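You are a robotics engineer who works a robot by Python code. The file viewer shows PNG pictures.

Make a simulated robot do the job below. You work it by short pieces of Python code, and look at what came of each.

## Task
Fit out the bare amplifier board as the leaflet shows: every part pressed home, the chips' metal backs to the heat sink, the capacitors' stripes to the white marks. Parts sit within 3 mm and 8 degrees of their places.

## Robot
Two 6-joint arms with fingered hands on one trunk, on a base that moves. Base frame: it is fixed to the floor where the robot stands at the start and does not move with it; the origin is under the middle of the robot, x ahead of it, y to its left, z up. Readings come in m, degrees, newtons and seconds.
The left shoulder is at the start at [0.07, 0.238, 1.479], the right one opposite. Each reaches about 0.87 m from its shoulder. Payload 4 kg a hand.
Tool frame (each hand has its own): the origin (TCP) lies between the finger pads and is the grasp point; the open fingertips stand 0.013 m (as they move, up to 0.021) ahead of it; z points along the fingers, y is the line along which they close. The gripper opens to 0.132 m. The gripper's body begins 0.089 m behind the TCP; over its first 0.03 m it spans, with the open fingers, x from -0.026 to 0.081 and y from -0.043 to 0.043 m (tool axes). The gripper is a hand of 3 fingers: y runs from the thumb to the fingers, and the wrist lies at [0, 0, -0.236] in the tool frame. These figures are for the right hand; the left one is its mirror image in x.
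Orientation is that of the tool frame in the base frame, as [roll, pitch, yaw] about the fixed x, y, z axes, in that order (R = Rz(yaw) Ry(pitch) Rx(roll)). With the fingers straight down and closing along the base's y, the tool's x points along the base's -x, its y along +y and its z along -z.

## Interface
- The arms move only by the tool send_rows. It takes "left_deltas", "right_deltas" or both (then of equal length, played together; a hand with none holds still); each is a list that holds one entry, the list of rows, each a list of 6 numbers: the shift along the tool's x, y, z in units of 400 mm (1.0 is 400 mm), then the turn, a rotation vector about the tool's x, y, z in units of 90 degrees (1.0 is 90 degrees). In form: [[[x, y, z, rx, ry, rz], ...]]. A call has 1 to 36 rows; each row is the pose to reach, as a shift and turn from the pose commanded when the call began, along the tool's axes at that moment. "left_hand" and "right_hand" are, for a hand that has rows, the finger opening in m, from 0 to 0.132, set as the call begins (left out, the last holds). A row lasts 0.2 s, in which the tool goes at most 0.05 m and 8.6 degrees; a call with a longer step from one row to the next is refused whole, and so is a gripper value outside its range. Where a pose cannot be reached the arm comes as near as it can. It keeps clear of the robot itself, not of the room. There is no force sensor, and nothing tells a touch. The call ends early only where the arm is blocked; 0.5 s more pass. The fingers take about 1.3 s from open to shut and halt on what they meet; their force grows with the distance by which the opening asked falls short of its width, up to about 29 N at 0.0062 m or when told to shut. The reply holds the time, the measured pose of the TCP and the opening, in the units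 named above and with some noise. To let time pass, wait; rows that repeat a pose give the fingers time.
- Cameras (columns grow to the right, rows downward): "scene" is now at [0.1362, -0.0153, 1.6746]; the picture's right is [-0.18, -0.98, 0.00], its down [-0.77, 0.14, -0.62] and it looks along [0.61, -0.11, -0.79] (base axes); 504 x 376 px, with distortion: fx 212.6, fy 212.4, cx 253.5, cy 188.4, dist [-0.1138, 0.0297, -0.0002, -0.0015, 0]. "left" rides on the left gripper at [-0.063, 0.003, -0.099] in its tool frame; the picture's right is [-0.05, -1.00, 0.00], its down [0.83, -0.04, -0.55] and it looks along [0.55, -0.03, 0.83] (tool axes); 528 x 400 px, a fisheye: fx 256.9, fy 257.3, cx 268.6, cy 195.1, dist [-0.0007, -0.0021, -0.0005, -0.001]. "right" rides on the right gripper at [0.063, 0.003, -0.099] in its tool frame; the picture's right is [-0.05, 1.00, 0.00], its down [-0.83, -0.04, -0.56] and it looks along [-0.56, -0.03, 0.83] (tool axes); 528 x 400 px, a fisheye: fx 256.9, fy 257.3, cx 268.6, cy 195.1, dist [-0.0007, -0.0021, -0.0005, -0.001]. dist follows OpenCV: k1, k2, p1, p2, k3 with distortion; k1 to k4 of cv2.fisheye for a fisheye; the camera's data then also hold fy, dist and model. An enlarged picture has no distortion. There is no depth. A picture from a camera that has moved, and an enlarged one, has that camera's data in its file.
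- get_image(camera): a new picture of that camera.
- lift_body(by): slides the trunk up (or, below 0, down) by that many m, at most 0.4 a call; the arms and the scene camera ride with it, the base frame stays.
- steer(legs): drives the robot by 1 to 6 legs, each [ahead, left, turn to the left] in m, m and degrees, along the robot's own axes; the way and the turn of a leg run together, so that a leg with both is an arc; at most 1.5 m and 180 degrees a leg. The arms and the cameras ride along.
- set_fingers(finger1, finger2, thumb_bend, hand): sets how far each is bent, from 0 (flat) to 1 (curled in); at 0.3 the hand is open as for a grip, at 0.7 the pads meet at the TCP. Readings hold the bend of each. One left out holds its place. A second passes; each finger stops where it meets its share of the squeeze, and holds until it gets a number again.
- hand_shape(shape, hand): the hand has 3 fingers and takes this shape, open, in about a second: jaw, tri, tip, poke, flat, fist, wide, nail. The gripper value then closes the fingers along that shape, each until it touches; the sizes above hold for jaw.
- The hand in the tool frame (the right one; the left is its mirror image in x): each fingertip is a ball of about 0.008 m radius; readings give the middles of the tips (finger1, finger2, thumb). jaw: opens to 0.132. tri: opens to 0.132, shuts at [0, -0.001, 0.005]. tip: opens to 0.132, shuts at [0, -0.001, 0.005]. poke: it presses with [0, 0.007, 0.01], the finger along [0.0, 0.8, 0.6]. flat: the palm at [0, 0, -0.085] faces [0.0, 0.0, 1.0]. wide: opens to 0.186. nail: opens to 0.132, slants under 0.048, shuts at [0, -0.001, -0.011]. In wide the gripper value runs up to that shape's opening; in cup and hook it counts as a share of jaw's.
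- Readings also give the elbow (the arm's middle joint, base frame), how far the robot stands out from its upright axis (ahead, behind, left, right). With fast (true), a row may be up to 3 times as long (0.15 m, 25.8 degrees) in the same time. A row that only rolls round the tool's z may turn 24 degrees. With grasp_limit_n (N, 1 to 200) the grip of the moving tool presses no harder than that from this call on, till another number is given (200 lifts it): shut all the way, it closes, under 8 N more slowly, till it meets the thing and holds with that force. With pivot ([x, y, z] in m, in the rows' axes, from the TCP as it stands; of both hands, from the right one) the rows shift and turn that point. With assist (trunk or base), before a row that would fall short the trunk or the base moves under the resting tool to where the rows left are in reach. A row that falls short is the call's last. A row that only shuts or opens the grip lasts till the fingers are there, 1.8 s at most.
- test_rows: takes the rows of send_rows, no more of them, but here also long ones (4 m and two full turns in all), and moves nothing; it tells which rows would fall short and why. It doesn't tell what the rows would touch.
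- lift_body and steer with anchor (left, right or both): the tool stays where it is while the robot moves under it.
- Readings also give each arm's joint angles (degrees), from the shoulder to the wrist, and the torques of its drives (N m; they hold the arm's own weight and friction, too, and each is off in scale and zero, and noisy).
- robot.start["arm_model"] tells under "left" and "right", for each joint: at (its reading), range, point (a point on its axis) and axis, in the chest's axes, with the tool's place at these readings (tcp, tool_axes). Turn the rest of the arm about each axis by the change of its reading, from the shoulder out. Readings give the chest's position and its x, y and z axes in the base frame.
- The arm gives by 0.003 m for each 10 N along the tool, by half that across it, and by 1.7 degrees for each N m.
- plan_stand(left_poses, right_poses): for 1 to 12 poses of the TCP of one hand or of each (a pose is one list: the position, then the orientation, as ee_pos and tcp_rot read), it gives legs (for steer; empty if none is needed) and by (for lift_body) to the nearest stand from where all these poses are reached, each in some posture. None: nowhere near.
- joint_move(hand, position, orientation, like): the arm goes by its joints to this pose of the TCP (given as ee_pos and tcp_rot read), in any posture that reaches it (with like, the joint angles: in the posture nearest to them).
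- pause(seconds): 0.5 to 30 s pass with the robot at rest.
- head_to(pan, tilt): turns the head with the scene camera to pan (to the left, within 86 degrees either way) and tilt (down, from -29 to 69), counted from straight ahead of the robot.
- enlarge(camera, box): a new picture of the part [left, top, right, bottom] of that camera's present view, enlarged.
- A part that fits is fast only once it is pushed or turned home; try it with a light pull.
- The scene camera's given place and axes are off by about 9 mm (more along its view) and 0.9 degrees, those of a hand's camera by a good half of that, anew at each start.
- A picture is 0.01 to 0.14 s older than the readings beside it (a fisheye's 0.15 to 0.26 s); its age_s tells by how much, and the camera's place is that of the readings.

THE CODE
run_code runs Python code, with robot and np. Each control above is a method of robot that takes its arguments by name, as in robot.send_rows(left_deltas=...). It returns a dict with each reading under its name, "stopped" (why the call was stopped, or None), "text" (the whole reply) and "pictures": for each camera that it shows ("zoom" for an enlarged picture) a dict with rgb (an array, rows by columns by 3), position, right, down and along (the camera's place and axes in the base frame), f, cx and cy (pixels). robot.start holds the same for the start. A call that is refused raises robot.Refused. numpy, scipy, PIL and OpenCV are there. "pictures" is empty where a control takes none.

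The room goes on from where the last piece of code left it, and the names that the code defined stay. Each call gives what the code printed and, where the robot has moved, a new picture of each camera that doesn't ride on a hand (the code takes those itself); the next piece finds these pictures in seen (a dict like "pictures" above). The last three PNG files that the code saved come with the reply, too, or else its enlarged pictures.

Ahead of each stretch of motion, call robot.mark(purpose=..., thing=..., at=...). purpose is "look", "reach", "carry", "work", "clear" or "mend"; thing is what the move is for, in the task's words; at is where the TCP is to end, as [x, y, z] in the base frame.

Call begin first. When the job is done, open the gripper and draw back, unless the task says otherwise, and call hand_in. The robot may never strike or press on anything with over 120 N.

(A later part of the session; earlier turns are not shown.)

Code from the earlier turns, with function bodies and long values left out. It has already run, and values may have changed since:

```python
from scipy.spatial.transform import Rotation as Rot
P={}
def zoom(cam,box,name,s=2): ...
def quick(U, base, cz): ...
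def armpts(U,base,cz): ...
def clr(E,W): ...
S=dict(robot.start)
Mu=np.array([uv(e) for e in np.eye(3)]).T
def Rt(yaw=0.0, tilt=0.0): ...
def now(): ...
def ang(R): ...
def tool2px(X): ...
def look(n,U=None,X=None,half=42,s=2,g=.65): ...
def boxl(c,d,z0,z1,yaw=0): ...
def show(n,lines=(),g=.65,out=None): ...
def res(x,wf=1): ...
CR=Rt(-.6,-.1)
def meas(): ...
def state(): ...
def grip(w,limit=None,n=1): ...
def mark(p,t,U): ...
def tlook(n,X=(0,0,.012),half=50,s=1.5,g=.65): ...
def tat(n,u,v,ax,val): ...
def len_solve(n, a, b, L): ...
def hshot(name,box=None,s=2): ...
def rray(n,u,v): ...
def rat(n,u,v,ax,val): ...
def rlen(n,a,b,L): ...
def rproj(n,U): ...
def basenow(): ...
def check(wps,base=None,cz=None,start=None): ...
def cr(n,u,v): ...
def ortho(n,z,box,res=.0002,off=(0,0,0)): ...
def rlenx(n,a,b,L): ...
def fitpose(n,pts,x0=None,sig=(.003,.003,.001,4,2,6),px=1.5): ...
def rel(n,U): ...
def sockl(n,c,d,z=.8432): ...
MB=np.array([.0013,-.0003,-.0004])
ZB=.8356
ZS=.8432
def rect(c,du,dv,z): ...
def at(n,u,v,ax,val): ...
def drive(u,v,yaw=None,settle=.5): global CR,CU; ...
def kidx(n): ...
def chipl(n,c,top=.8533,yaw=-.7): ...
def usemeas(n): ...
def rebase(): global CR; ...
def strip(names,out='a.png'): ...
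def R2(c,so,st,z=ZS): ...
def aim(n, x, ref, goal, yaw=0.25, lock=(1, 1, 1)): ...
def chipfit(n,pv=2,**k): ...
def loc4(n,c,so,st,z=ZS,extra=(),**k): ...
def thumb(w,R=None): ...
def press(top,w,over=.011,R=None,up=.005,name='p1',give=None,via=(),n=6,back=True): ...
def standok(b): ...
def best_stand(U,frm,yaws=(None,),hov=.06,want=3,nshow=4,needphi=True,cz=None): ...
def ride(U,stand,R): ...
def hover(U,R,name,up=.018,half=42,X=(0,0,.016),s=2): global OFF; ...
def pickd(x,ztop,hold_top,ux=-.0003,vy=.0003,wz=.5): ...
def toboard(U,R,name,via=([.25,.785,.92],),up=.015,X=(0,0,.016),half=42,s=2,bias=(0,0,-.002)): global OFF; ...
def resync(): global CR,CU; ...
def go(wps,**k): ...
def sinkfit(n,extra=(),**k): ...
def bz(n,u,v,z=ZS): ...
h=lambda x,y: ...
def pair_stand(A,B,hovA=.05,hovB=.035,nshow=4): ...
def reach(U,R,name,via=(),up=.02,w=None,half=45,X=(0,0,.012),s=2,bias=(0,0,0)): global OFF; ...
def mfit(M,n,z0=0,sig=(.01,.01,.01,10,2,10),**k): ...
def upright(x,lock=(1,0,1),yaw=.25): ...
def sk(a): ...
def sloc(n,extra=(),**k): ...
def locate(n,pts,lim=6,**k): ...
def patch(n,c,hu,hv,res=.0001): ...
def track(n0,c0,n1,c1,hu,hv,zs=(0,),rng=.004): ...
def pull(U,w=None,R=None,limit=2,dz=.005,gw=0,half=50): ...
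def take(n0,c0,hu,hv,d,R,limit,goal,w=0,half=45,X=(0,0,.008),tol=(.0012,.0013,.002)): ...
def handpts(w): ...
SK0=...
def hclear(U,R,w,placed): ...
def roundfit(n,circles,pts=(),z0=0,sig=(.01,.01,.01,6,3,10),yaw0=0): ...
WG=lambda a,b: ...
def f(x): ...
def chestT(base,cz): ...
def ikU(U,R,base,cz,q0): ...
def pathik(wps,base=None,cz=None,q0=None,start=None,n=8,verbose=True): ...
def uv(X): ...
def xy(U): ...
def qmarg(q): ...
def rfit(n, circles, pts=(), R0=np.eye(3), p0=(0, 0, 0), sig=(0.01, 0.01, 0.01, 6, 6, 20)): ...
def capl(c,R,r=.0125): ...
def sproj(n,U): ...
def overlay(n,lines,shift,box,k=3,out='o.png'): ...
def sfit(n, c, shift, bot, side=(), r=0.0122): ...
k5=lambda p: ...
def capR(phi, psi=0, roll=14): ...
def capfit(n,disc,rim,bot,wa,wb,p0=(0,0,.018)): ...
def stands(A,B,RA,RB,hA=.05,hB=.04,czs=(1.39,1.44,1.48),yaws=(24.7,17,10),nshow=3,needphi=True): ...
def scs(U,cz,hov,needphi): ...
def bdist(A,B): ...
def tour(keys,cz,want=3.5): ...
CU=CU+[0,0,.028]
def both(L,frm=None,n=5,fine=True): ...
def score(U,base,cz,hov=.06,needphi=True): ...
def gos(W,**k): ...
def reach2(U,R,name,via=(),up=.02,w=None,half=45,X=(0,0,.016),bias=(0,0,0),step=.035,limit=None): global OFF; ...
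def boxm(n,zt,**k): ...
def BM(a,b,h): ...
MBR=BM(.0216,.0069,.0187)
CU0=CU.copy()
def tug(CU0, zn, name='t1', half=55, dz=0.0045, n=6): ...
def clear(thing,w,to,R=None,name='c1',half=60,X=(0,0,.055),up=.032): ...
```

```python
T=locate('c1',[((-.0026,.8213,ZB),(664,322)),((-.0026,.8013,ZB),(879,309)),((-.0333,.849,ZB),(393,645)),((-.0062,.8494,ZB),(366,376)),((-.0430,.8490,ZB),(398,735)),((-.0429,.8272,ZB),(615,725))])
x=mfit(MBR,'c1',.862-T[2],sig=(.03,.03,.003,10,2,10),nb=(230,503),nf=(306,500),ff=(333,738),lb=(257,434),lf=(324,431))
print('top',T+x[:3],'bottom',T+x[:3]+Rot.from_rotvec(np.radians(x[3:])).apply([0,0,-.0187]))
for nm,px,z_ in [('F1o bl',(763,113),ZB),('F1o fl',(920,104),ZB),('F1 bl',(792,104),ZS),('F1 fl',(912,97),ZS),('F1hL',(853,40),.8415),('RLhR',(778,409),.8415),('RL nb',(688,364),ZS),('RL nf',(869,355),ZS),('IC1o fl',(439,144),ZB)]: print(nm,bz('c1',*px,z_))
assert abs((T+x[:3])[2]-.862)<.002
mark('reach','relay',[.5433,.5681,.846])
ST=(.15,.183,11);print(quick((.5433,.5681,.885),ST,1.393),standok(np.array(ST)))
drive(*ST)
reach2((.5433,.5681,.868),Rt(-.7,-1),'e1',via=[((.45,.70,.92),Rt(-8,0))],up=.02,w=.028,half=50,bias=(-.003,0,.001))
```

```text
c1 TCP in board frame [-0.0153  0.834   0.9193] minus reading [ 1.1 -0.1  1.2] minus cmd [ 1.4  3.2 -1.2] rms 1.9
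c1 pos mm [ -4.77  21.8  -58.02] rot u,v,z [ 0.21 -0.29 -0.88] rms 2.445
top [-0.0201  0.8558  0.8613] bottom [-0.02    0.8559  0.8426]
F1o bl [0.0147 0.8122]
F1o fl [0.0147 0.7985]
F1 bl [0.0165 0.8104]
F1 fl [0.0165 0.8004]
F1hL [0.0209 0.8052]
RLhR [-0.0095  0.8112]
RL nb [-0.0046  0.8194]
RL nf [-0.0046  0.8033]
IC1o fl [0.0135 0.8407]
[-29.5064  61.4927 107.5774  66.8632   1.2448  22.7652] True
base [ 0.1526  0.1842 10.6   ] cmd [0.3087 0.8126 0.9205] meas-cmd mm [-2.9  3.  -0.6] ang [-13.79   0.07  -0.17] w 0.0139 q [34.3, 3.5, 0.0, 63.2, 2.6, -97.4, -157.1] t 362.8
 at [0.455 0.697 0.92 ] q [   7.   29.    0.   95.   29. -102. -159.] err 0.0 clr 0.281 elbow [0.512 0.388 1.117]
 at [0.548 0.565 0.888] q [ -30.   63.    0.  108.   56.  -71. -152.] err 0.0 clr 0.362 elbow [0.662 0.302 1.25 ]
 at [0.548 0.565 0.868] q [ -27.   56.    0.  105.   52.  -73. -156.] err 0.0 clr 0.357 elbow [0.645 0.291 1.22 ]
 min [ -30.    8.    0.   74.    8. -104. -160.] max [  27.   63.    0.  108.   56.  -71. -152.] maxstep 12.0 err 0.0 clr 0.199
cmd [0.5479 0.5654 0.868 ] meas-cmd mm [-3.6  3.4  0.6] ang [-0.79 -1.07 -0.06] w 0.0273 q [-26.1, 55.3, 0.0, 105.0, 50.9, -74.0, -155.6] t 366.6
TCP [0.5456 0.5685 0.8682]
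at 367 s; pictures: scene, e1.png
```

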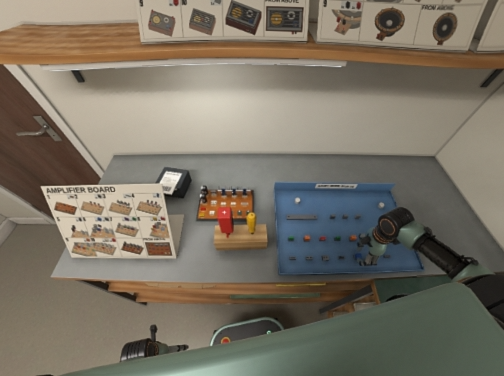

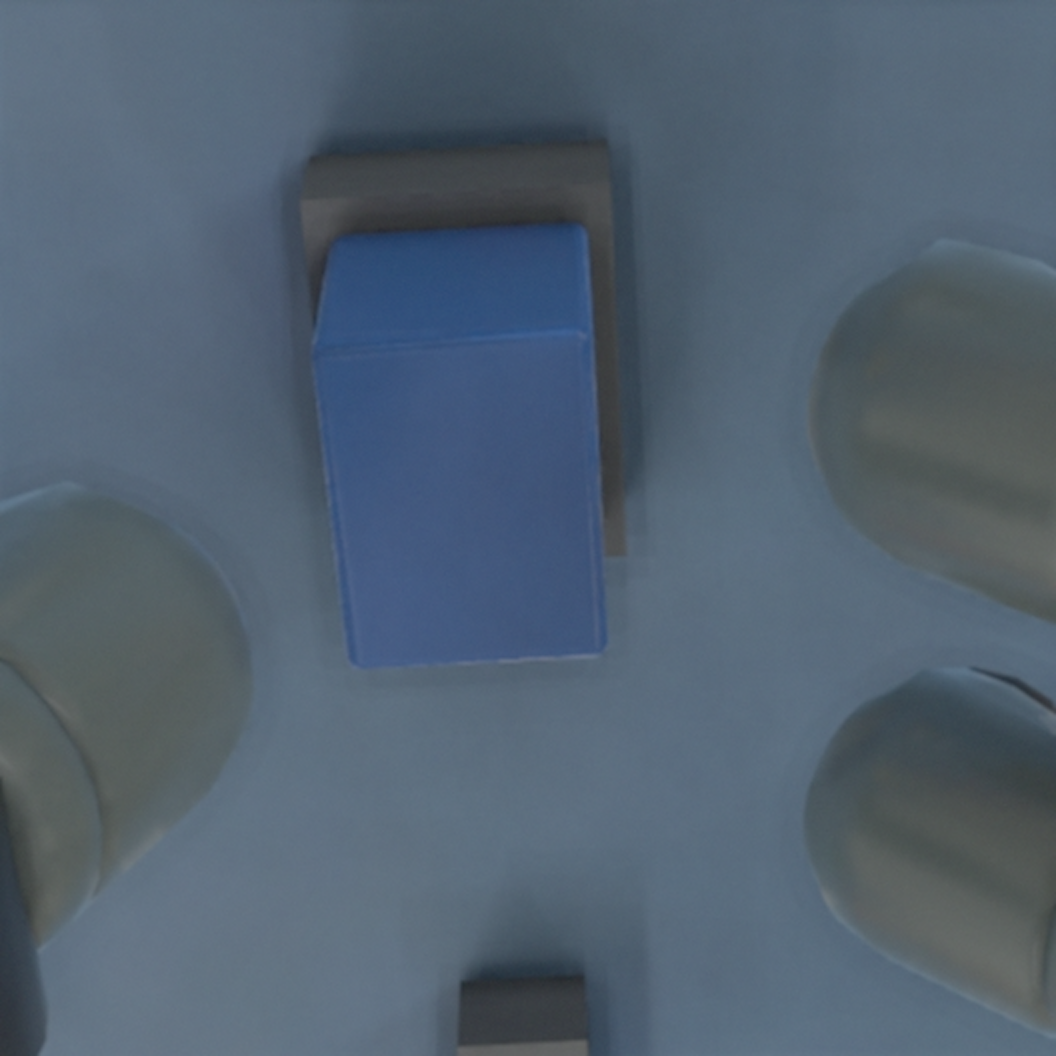

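```python
def boxh(n,zb=.8319,**k):
    T=P[n]['T'];ul=np.mean([rat(n,*k[a],'z',zb-T[2])[0] for a in('lb','lf')])
    zt=np.mean([rat(n,*k[a],'u',ul)[2] for a in('nb','nf')])+T[2];return boxm(n,round(zt,4),**k),zt
boxm('e1',.8318,nb=(301,201),nf=(611,180),fb=(335,566),ff=(627,555),lb=(310,157),lf=(607,140))
c0,zt=boxh('e1',nb=(312,349),nf=(592,331),fb=(350,668),ff=(608,656),lb=(333,238),lf=(587,223))
```

```text
e1 z 0.8318 centre [0.5466 0.5718 0.8318] rel mm [  1.    3.3 -36.4] size 23.9 18.3 yaw -1.2
  low lb [0.5586 0.5806 0.8239]
  low lf [0.5586 0.5626 0.8245]
e1 z 0.8486 centre [0.5464 0.5717 0.8486] rel mm [  0.8   3.2 -19.6] size 19.5 14.9 yaw -0.5
  low lb [0.5562 0.579  0.8317]
  low lf [0.5562 0.5641 0.832 ]
at 367 s; pictures: none, as the robot has not moved
```

```python
goal=np.array([-.0002,.0001,.0022]);MRL=BM(.0195,.0149,.0167)
take('e1',c0,.0108,.0085,c0-goal+[0,0,-.0005],CR,8,goal,w=.005,half=50)
```

```text
match 0.72 off mm [-0.2 -2.4  1.3]
then 0.81 [-0.6  0.7 -0.4]
cmd [0.5488 0.5661 0.847 ] meas-cmd mm [-4.3  4.4  0.4] ang [-0.81 -1.06 -0.06] w 0.0123 q [-23.6, 49.9, 0.0, 101.1, 47.1, -74.7, -159.7] t 370.4
tips [[0.013, 0.0139, 0.005], [-0.0128, 0.0147, 0.0047], [0.0005, -0.0142, 0.0034]] [0.67, 0.67, 0.66]
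at 370 s; pictures: scene, a.png
```

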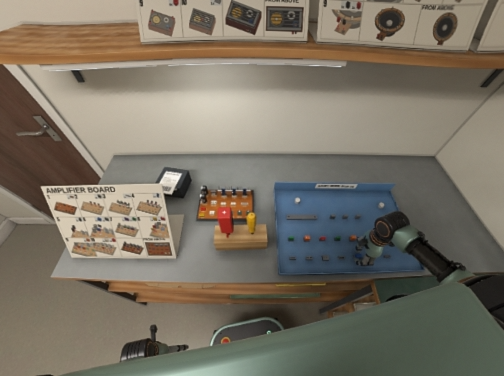

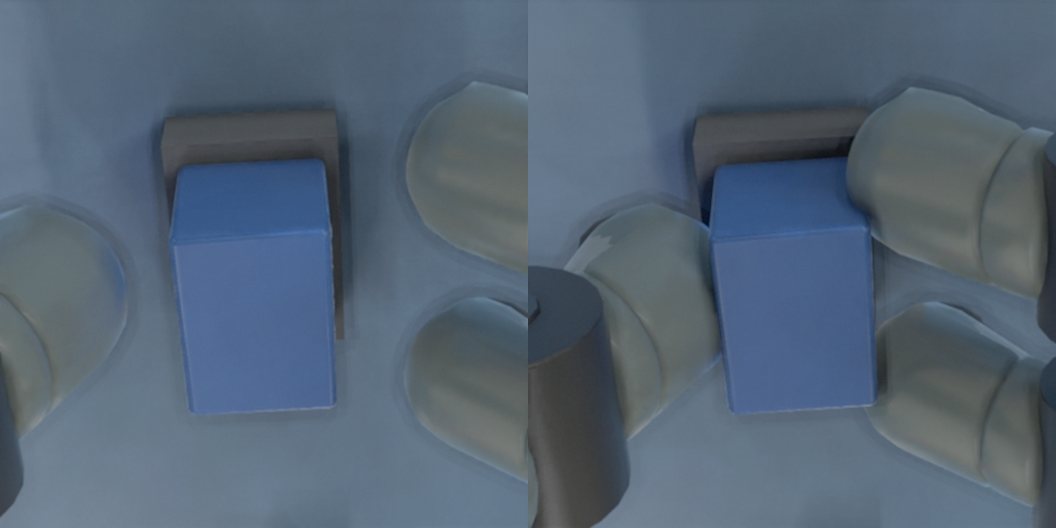

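```python
def pinch2(t,f=1):
    # two-ball pinch across thickness t: opening, hand yaw, TCP offset from the part's centre (table axes)
    d=t+.0159;w=np.sqrt(d*d-.012**2)-.0165;a=-f*np.degrees(np.arcsin(.012/d))
    tb=Rot.from_euler('z',a,degrees=True).apply([0,.0085+w/2,0]);return w,a,np.array([0,t/2+.0084,0])-tb
placed=['C1','C2','BR','RL']
for k,t,zt in [('F1',.008,.859),('F2',.008,.859),('TONE',.006,.866),('A3',.005,.859),('A1',.005,.859),('O1',.012,.861),('O2',.012,.861)]:
    c=np.array([*SK0[k],zt]);print(k)
    for dep in (.004,.007):
        z=np.array([0,0,.0045-dep]);w,a,o=pinch2(t)
        print('  depth',dep,'std',hclear(c+z,Rt(0,-2),t,placed),hclear(c+z,Rt(0,-2),t+.006,placed),'| pinch',round(w,4),round(a),hclear(c+z+o,Rt(a,0),w,placed),hclear(c+z+o,Rt(a,0),w+.006,placed),'| flip',hclear(c+z,Rt(180,2),t,placed),hclear(c+z,Rt(180,2),t+.006,placed))
    placed=placed+[k]
both([((*SK0['RL'],.858),.03,True),((.2994,.6451,.846),.04,False),((*SK0['F1'],.858),.03,False)])
```

```text
F1
  depth 0.004 std tab1:-4.1 tab1:-6.0 | pinch 0.0042 -30 RL:0.7 clip1:0.1 | flip clip1:-0.4 clip1:-2.3
  depth 0.007 std tab1:-5.4 tab1:-7.5 | pinch 0.0042 -30 clip1:0.1 clip1:-1.6 | flip clip1:-0.9 clip1:-2.8
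F2
  depth 0.004 std tab2:-4.2 tab2:-6.1 | pinch 0.0042 -30 tab2:0.2 tab2:-1.3 | flip clip2:-1.7 clip2:-4.0
  depth 0.007 std tab2:-5.4 tab2:-7.6 | pinch 0.0042 -30 tab2:-0.9 tab2:-2.3 | flip clip2:-2.2 clip2:-4.7
TONE
  depth 0.004 std tab3:0.9 tab3:-1.2 | pinch 0.0018 -33 tab3:5.7 tab3:4.4 | flip clip3:2.5 clip3:0.2
  depth 0.007 std tab3:-0.9 tab3:-2.9 | pinch 0.0018 -33 tab3:4.6 clip3:3.0 | flip clip3:1.8 clip3:-0.7
A3
  depth 0.004 std C2:-9.2 C2:-9.4 | pinch 0.0006 -35 C2:-6.0 C2:-6.6 | flip C2:-7.0 C2:-8.8
  depth 0.007 std C2:-9.6 C2:-9.6 | pinch 0.0006 -35 C2:-6.6 C2:-7.4 | flip C2:-8.4 C2:-8.9
A1
  depth 0.004 std A3:4.2 A3:1.5 | pinch 0.0006 -35 A1:5.3 A3:3.4 | flip A3:3.2 A3:1.1
  depth 0.007 std A3:2.5 A3:-0.1 | pinch 0.0006 -35 A1:2.7 A3:2.2 | flip A3:1.2 A3:-0.8
O1
  depth 0.004 std O1:7.0 O1:8.5 | pinch 0.0087 -25 A1:0.0 A1:-1.5 | flip O1:7.0 RL:8.3
  depth 0.007 std O1:4.4 O1:6.1 | pinch 0.0087 -25 A1:-1.6 A1:-2.6 | flip O1:4.4 O1:6.1
O2
  depth 0.004 std O2:7.0 O2:8.5 | pinch 0.0087 -25 O1:-2.3 O1:-2.4 | flip O2:7.0 F1:8.2
  depth 0.007 std O2:4.4 O2:6.1 | pinch 0.0087 -25 O1:-2.6 O1:-2.4 | flip O2:4.4 O2:6.1
[4.3, 10.1, 4.1] [-0.095  0.16  14.   ] [[43.0, -0.0, 36.0, 74.0, 1.0, 14.0], [-6.0, 44.0, 84.0, 76.0, 1.0, 6.0], [38.0, 4.0, 45.0, 78.0, 1.0, 11.0]]
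[4.8, 5.6, 4.0] [-0.08  0.14 20.  ] [[43.0, 5.0, 37.0, 74.0, 1.0, 16.0], [-13.0, 50.0, 85.0, 70.0, 1.0, 11.0], [37.0, 9.0, 45.0, 78.0, 1.0, 13.0]]
[3.8, 11.7, 4.0] [-0.11  0.17 11.  ] [[43.0, -2.0, 36.0, 74.0, 1.0, 13.0], [-3.0, 41.0, 83.0, 77.0, 1.0, 3.0], [38.0, 2.0, 45.0, 78.0, 1.0, 10.0]]
[3.8, 8.5, 4.4] [-0.08  0.15 17.  ] [[44.0, 2.0, 35.0, 73.0, 1.0, 16.0], [-9.0, 46.0, 85.0, 74.0, 1.0, 10.0], [38.0, 6.0, 44.0, 77.0, 1.0, 13.0]]
[5.3, 7.4, 3.7] [-0.095  0.15  17.   ] [[42.0, 3.0, 38.0, 75.0, 1.0, 14.0], [-10.0, 48.0, 84.0, 73.0, 1.0, 8.0], [37.0, 7.0, 46.0, 78.0, 1.0, 11.0]]
at 370 s; pictures: none, as the robot has not moved
```

```python
def det(b,L):
    cz=S['chest position'][2];b=np.array(b);print(b,standok(b))
    for U in L:
        o=armpts(U,b,cz);print('   ',np.round(U,3),None if o is None else (o[0].round(0),round(clr(o[1],o[2]),3)))
for b in [(.09,.185,24.7),(.07,.175,24.7),(.06,.165,24.7),(.08,.18,27)]:
    det(b,[(*SK0['RL'],.858),(*SK0['RL'],.89),(.2994,.6451,.846),(.2994,.6451,.89),(*SK0['F1'],.858),(SK0['F1'][0],.79,.858)])
```

```text
[ 0.09   0.185 24.7  ] True
    [-0.016  0.811  0.858] (array([45., -7., 32., 72.,  1., 31.]), np.float64(0.06))
    [-0.016  0.811  0.89 ] (array([42., -7., 43., 80.,  1., 31.]), np.float64(0.066))
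    [0.299 0.645 0.846] (array([-17.,  33., 105.,  82.,   1.,  30.]), np.float64(0.108))
    [0.299 0.645 0.89 ] (array([-18.,  40., 112.,  86.,   1.,  36.]), np.float64(0.131))
    [0.026 0.806 0.858] (array([36., -4., 48., 79.,  1., 28.]), np.float64(0.041))
    [0.026 0.79  0.858] (array([32., -5., 54., 81.,  1., 28.]), np.float64(0.032))
[ 0.07   0.175 24.7  ] True
    [-0.016  0.811  0.858] (array([45., -5., 33., 73.,  1., 29.]), np.float64(0.057))
    [-0.016  0.811  0.89 ] (array([42., -5., 44., 81.,  1., 29.]), np.float64(0.065))
    [0.299 0.645 0.846] (array([-17.,  37., 103.,  79.,   1.,  30.]), np.float64(0.108))
    [0.299 0.645 0.89 ] (array([-19.,  45., 110.,  82.,   1.,  35.]), np.float64(0.131))
    [0.026 0.806 0.858] (array([36., -1., 48., 79.,  1., 26.]), np.float64(0.04))
    [0.026 0.79  0.858] (array([32., -2., 54., 82.,  1., 26.]), np.float64(0.031))
[ 0.06   0.165 24.7  ] True
    [-0.016  0.811  0.858] (array([47., -3., 30., 71.,  1., 28.]), np.float64(0.06))
    [-0.016  0.811  0.89 ] (array([43., -4., 42., 80.,  1., 28.]), np.float64(0.068))
    [0.299 0.645 0.846] (array([-16.,  39., 101.,  78.,   1.,  28.]), np.float64(0.108))
    [0.299 0.645 0.89 ] (array([-18.,  46., 108.,  81.,   1.,  34.]), np.float64(0.131))
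    [0.026 0.806 0.858] (array([38., -0., 46., 78.,  1., 25.]), np.float64(0.042))
    [0.026 0.79  0.858] (array([34., -1., 53., 81.,  1., 25.]), np.float64(0.033))
[ 0.08  0.18 27.  ] True
    [-0.016  0.811  0.858] (array([41., -4., 39., 75.,  1., 30.]), np.float64(0.051))
    [-0.016  0.811  0.89 ] (array([39., -4., 49., 83.,  1., 30.]), np.float64(0.057))
    [0.299 0.645 0.846] (array([-21.,  40., 105.,  77.,   1.,  34.]), np.float64(0.108))
    [0.299 0.645 0.89 ] (array([-23.,  48., 113.,  79.,   1.,  40.]), np.float64(0.131))
    [0.026 0.806 0.858] (array([34., -0., 53., 81.,  1., 27.]), np.float64(0.036))
    [0.026 0.79  0.858] (array([30., -1., 58., 83.,  1., 28.]), np.float64(0.028))
at 370 s; pictures: none, as the robot has not moved
```

```python
VERB=False
def carry(thing,goal,ST,after,R,mid=None,up=.028,limit=None):
    mark('carry',thing,goal)
    Ur,Rr=ride(after,ST,R) if ST is not None else (np.array(after),R)
    W=[(CU+[0,0,up],CR)]+([] if mid is None else [(np.array(mid),Rr)])+[(Ur,Rr)]
    print('to',Ur);pathik(W,n=4,verbose=VERB);gos(W,blend=.04,hold=0,step=.04,limit=limit)
    if ST is not None: drive(*ST)
carry('relay to its socket',[*SK0['RL'],.858],(.078,.18,26),(.03,.805,.925),Rt(0,-1),mid=(.46,.69,.92))
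reach2((SK0['RL'][0]+.0004,SK0['RL'][1]-.0002,.871),Rt(.25,-1),'e2',up=.03,half=60,X=(0,0,.016))
```

```text
to [0.2723 0.7995 0.925 ]
cmd [0.2723 0.7995 0.925 ] meas-cmd mm [-2.1  3.4  1.3] ang [-15.12  -1.03   0.08] w 0.0046 q [33.7, -0.4, 0.0, 65.4, 0.0, -100.0, -153.9] t 373.9
base [ 0.0802  0.1763 26.8   ] cmd [0.0234 0.8005 0.925 ] meas-cmd mm [-1.6  4.8  2. ] ang [ 0.71 -0.99 -0.12] w 0.0046 q [33.7, -0.4, 0.0, 65.4, 0.1, -100.0, -153.9] t 375.7
cmd [-0.0156  0.8067  0.8694] meas-cmd mm [0.5 4.  1.9] ang [ 0.2  -1.18 -0.19] w 0.0046 q [40.5, -3.6, 0.0, 43.9, -2.3, -85.5, -151.0] t 377.4
TCP [-0.0138  0.8104  0.871 ]
at 377 s; pictures: scene, e2.png
```

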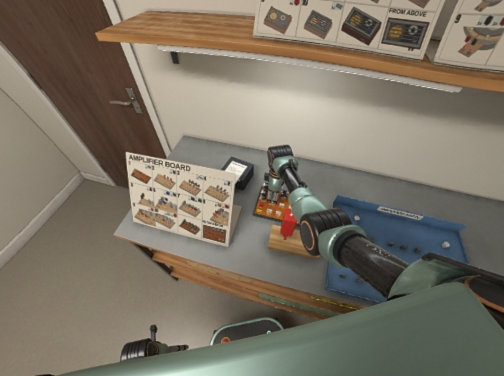

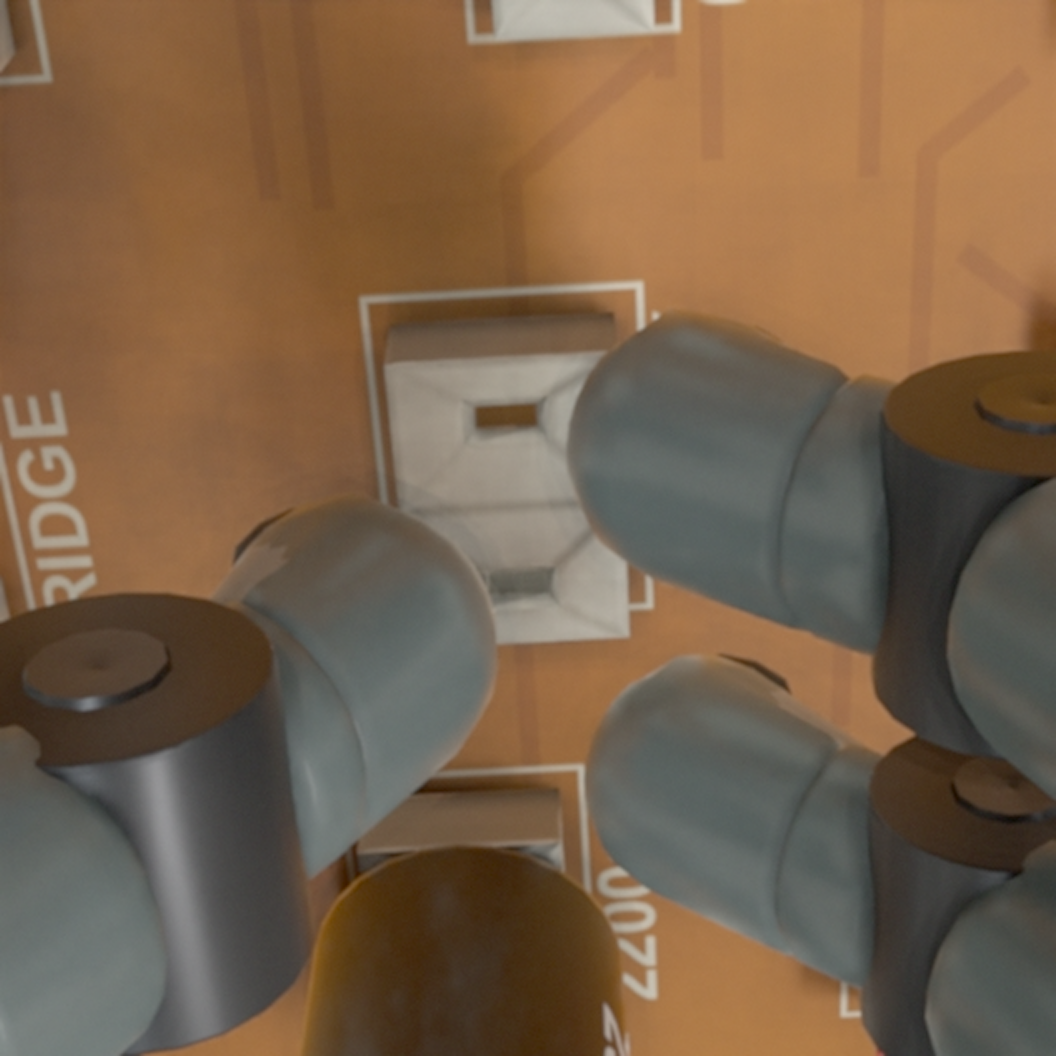

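```python
zoom('scene',[320,190,480,320],'sc5',2)
print(sproj('sc5',np.array([[.5464,.5717,.84],[.46,.69,.83],[.27,.8,.83]])))
```

```text
[[619.1201 609.7227]
 [430.374  385.1901]
 [149.0261 179.5516]]
at 377 s; pictures: sc5.png
```

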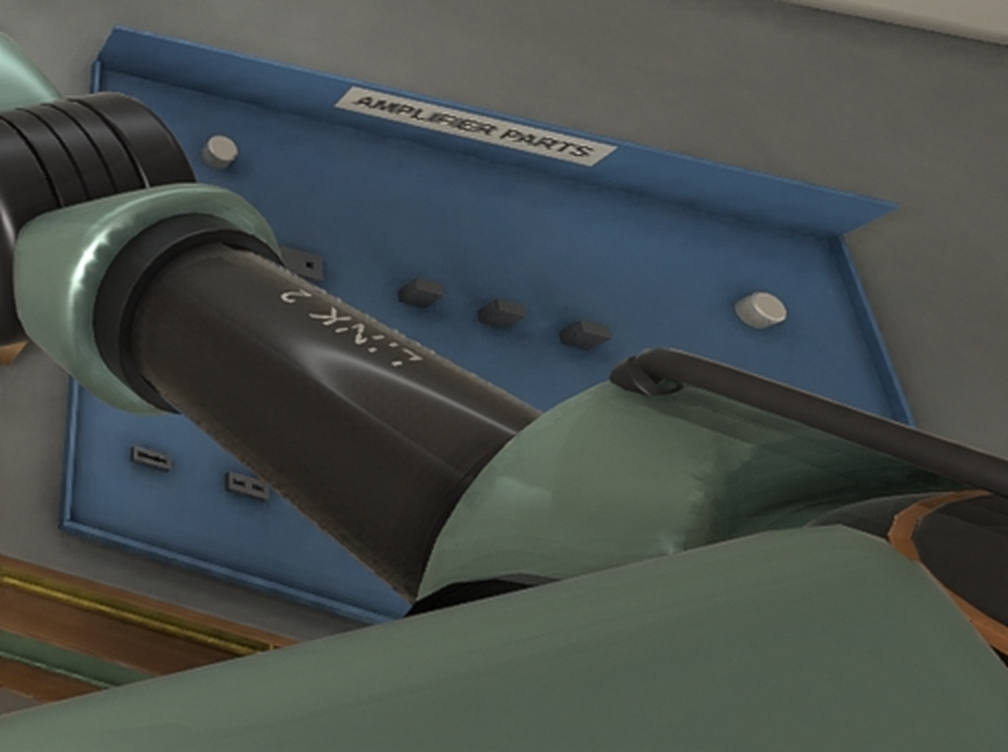

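```python
T=locate('e2',[((-.0026,.8213,ZB),(363,299)),((-.0026,.8013,ZB),(639,285)),((-.0285,.8012,ZB),(650,606)),((.0147,.8122,ZB),(471,41)),((.0147,.7985,ZB),(677,30)),((-.0429,.8073,ZB),(580,768)),((.0135,.8407,ZB),(48,79))])
for nm,px,z_ in [('hR',(506,416),.8415),('hL',(518,581),.8415),('nb',(384,363),ZS),('ff',(629,637),ZS),('A3o br',(843,1014),ZB)]: print(nm,bz('e2',*px,z_))
mark('mend','find the dropped relay',[.27,.80,.93])
gos([CU+[0,0,.03],(CU+[.035,-.005,.058],Rt(0,0))],grip=.028,hold=0,blend=.015)
drive(.15,.183,11)
zoom('scene',[265,175,435,290],'sc6',2)
```

```text
e2 TCP in board frame [-0.0132  0.8101  0.8715] minus reading [ 0.6 -0.3  0.5] minus cmd [2.3 3.4 2.1] rms 1.2
hR [-0.0096  0.8113]
hL [-0.0227  0.8112]
nb [-0.0046  0.8194]
ff [-0.0269  0.8032]
A3o br [-0.07    0.7852]
cmd [0.0194 0.8017 0.9274] meas-cmd mm [-0.6  4.5  0.7] ang [ 0.15 -0.1   0.13] w 0.0274 q [33.3, -0.9, 0.0, 66.6, -0.6, -99.9, -153.2] t 378.9
base [ 0.1498  0.1807 11.1   ] cmd [0.2606 0.7992 0.9274] meas-cmd mm [-0.9  5.8  0.9] ang [-15.33  -0.14   0.16] w 0.0274 q [33.3, -0.9, 0.0, 66.5, -0.6, -99.9, -153.2] t 380.7
at 381 s; pictures: scene, sc6.png
```

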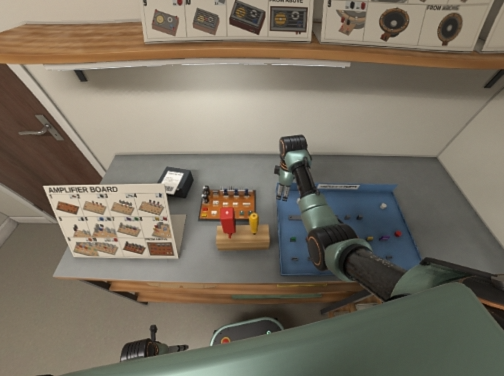

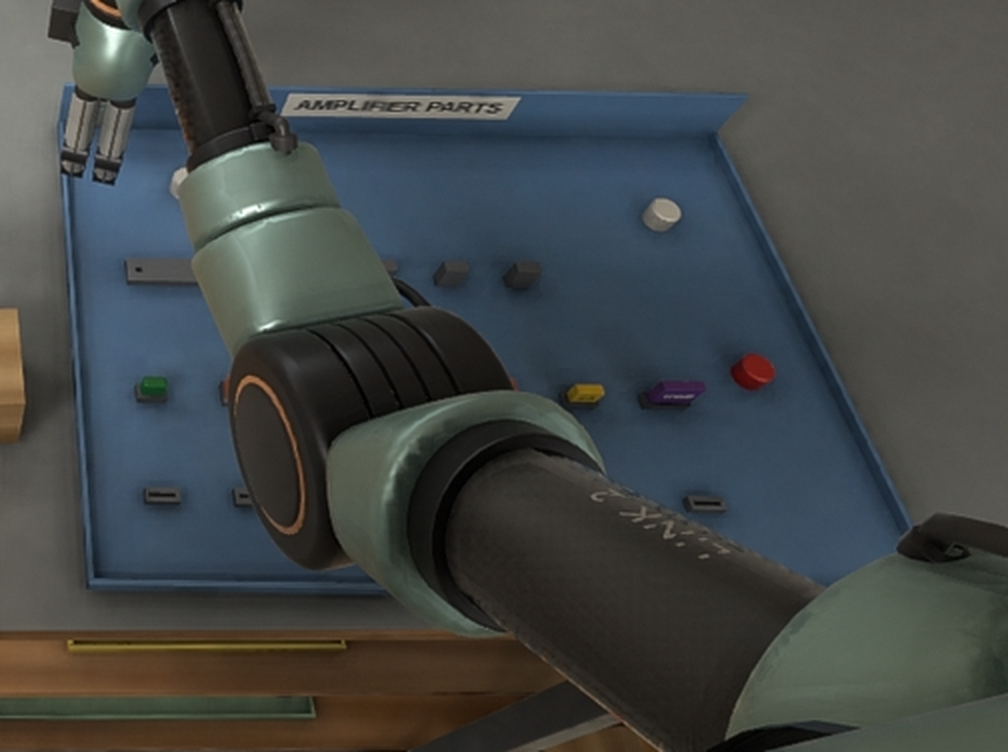

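```python
gos([(np.array([.47,.70,.93]),Rt(-10,0)),(np.array([.535,.615,.92]),Rt(-3,0))],hold=2,blend=.05)
zoom('scene',[275,190,415,280],'sc6',2);hshot('e3',None,2);show('e3');usemeas('e3')
```

```text
cmd [0.535 0.615 0.92 ] meas-cmd mm [-0.   6.3 -0.2] ang [-2.9   0.06  0.15] w 0.0274 q [-17.6, 58.4, 0.0, 105.5, 55.3, -80.8, -152.7] t 384.3
at 384 s; pictures: scene, sc6.png, e3.png
```

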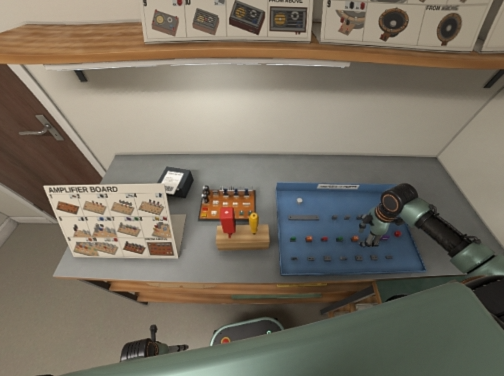

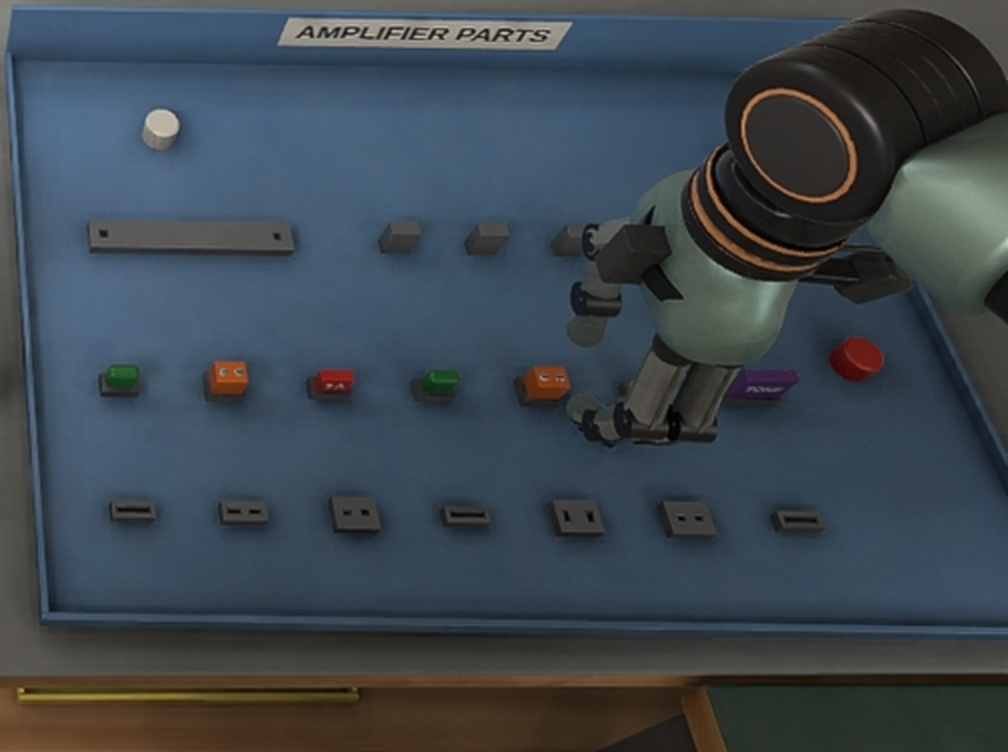

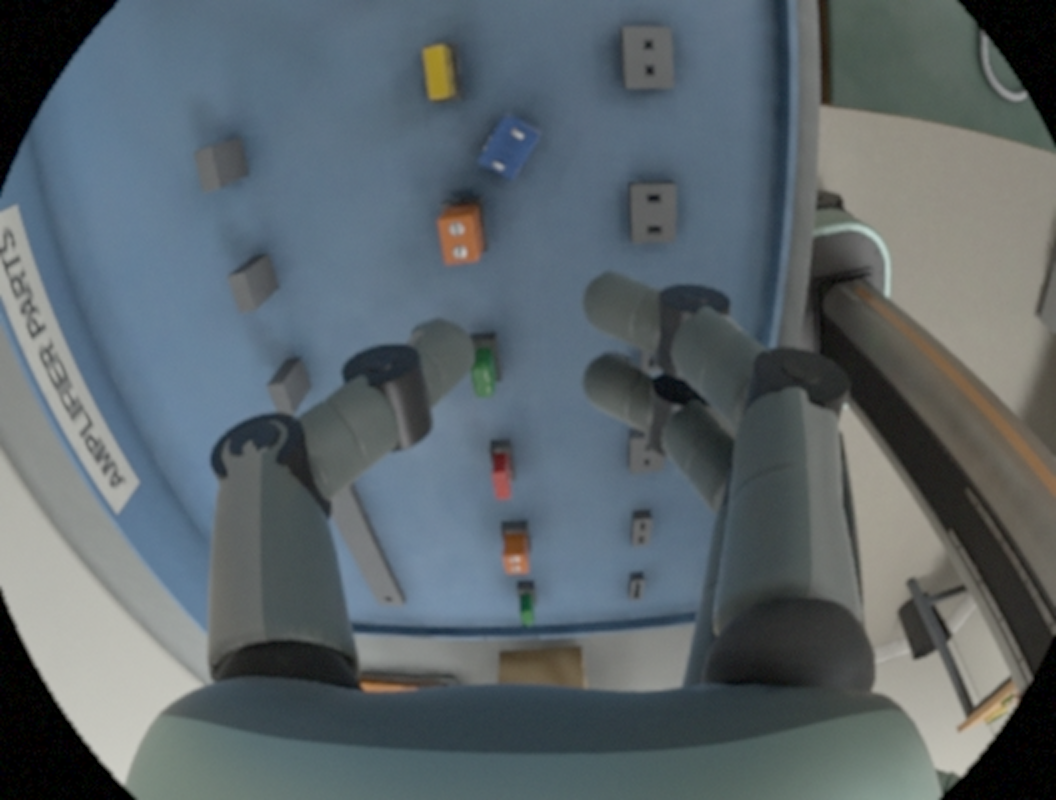

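```python
hshot('e4',[205,15,305,140],2);show('e4');usemeas('e4');P['e4']['T']=meas()[0]+MB;print(P['e4']['T'],P['e4']['rgb'].shape)
zoom('scene',[345,228,385,262],'sc7',2)
```

```text
[0.5363 0.621  0.9194] (528, 528, 3)
at 384 s; pictures: e4.png, sc7.png
```

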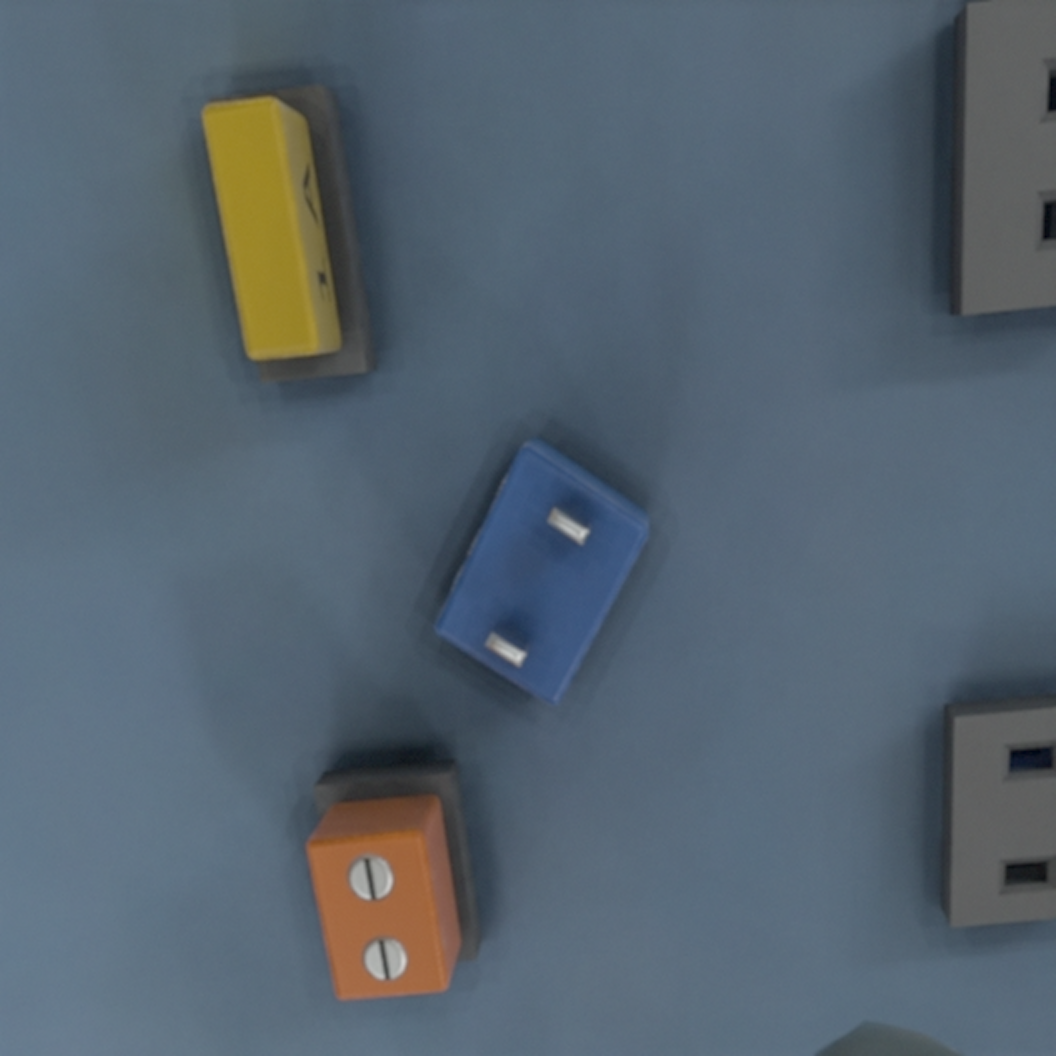

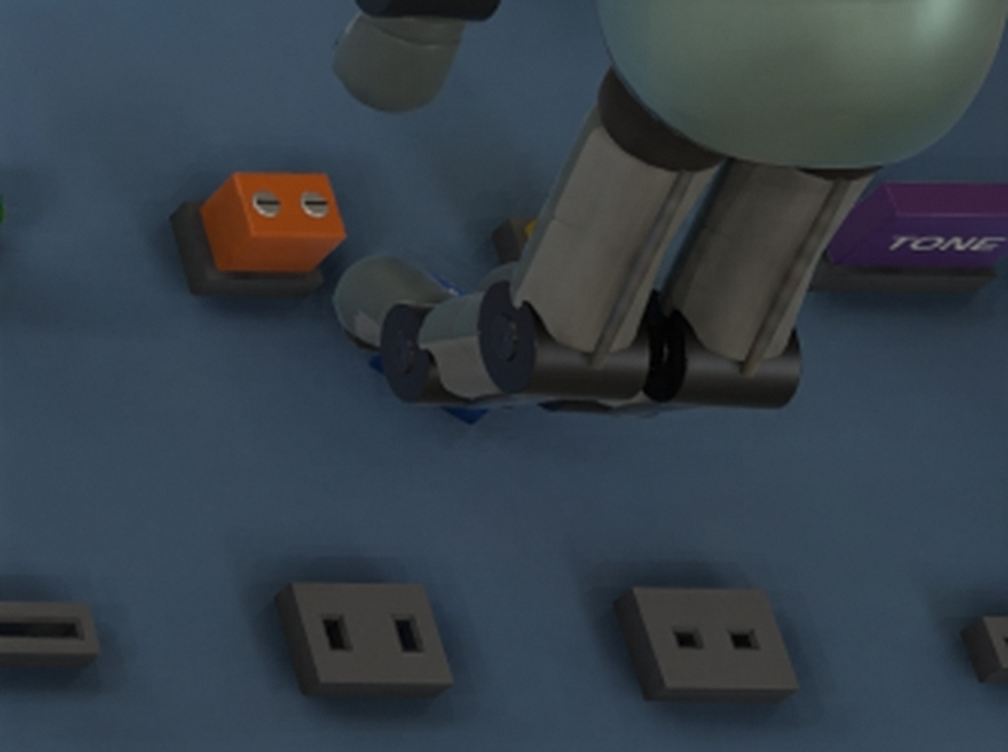

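```python
zoom('scene',[350,178,430,252],'sc8',2)
m,Rm=meas();Rm=Mu@Rm
tp=lambda X:m+np.array(X)@Rm.T
print(sproj('sc8',tp([[0,0,0],[0,-.022,.004],[.012,.022,.005],[-.012,.022,.005],[0,0,-.089],[.063,.003,-.1],[0,0,-.236],[-.06,0,-.16],[.06,0,-.2]])).round(0))
T=P['e4']['T']
c=boxm('e4',.8412,nb=(524,446),nf=(648,528),fb=(435,630),ff=(555,703))
print('pins',bz('e4',569,526,.8477),bz('e4',506,650,.8477))
for nm,z_,pts in [('fuse',.848,[(202,105),(275,97),(249,361),(320,355)]),('orange',.849,[(307,843),(425,830),(338,1000),(447,992)]),('holder',.8318,[(951,716),(951,926),(1029,759),(1025,874),(961,315)])]: print(nm,[bz('e4',*p_,z_).round(4).tolist() for p_ in pts])
```

```text
[[267. 601.]
 [245. 549.]
 [313. 667.]
 [243. 663.]
 [390. 485.]
 [613. 489.]
 [665. 226.]
 [302. 361.]
 [809. 311.]]
e4 z 0.8412 centre [0.5786 0.6246 0.8412] rel mm [ 42.3   3.6 -78.2] size 19.4 14.3 yaw -36.6
pins [0.5837 0.6207] [0.5733 0.6285]
fuse [[0.6191, 0.6486], [0.619, 0.6421], [0.6003, 0.6489], [0.6001, 0.6421]]
orange [[0.5566, 0.6525], [0.5567, 0.6396], [0.5391, 0.6527], [0.5388, 0.6402]]
holder [[0.5592, 0.5806], [0.5351, 0.5804], [0.5536, 0.5716], [0.5405, 0.5716], [0.5971, 0.5798]]
at 384 s; pictures: sc8.png
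```

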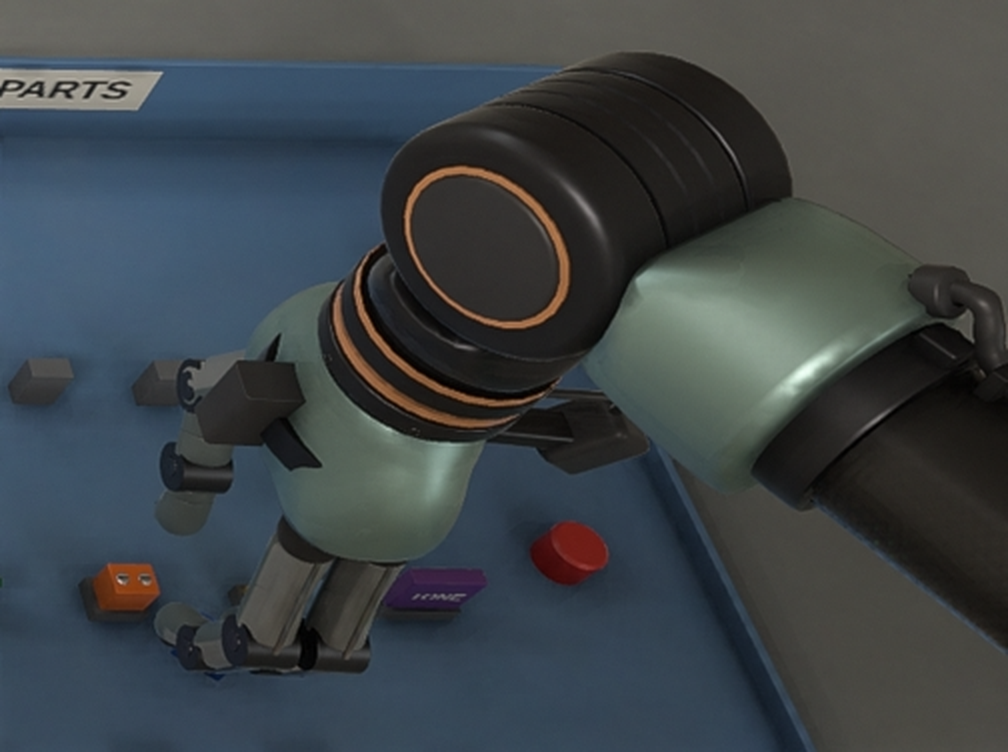

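```python
def sray(n,px):
    p=P[n];u,v=(np.array(px)+.5)/p['s']-.5;d=np.array(p['along'])+np.array(p['right'])*(u-p['cx'])/p['f']+np.array(p['down'])*(v-p['cy'])/p['f'];return Mu@np.array(p['position']),Mu@d/np.linalg.norm(d)
for shf in [(60,39),(70,35)]:
  for nm,px in [('top',(271,382)),('A',(240,362)),('D',(247,402)),('E',(197,405)),('F',(205,443)),('cam',(600,425)),('band',(285,405))]:
    o,d=sray('sc8',np.array(px)+shf);o=Rm.T@(o-m);d=Rm.T@d;y0={'A':-.007,'D':.007,'E':-.007,'F':.007}.get(nm,0)
    print(nm,(o+d*(y0-o[1])/d[1]).round(3),end=' ')
  print(d.round(2))
print([(k,P[k].get('r',{}).get('clock')) for k in P if P[k].get('cam')=='scene'])
zoom('scene',[105,325,175,376],'sc9',2)
```

```text
top [-0.036  0.    -0.127] A [-0.043 -0.007 -0.126] D [-0.045  0.007 -0.126] E [-0.044 -0.007 -0.098] F [-0.046  0.007 -0.099] cam [ 0.072  0.    -0.112] band [-0.026  0.    -0.113] [ 0.49 -0.44  0.75]
top [-0.034  0.    -0.129] A [-0.041 -0.007 -0.129] D [-0.043  0.007 -0.129] E [-0.042 -0.007 -0.101] F [-0.044  0.007 -0.102] cam [ 0.073  0.    -0.115] band [-0.024  0.    -0.116] [ 0.49 -0.44  0.75]
[('s_board', None), ('s_t1', None), ('s_t2', None), ('s_tools', None), ('s_low', None), ('s_up', None), ('a', None), ('b', None), ('s_board2', None), ('s_t3', None), ('s_b3', None), ('s_t4', None), ('s_t5', None), ('sc1', None), ('sc2', None), ('sc3', None), ('sc4', None), ('sc5', None), ('sc6', None), ('sc7', None), ('sc8', None)]
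at 384 s; pictures: sc9.png
```

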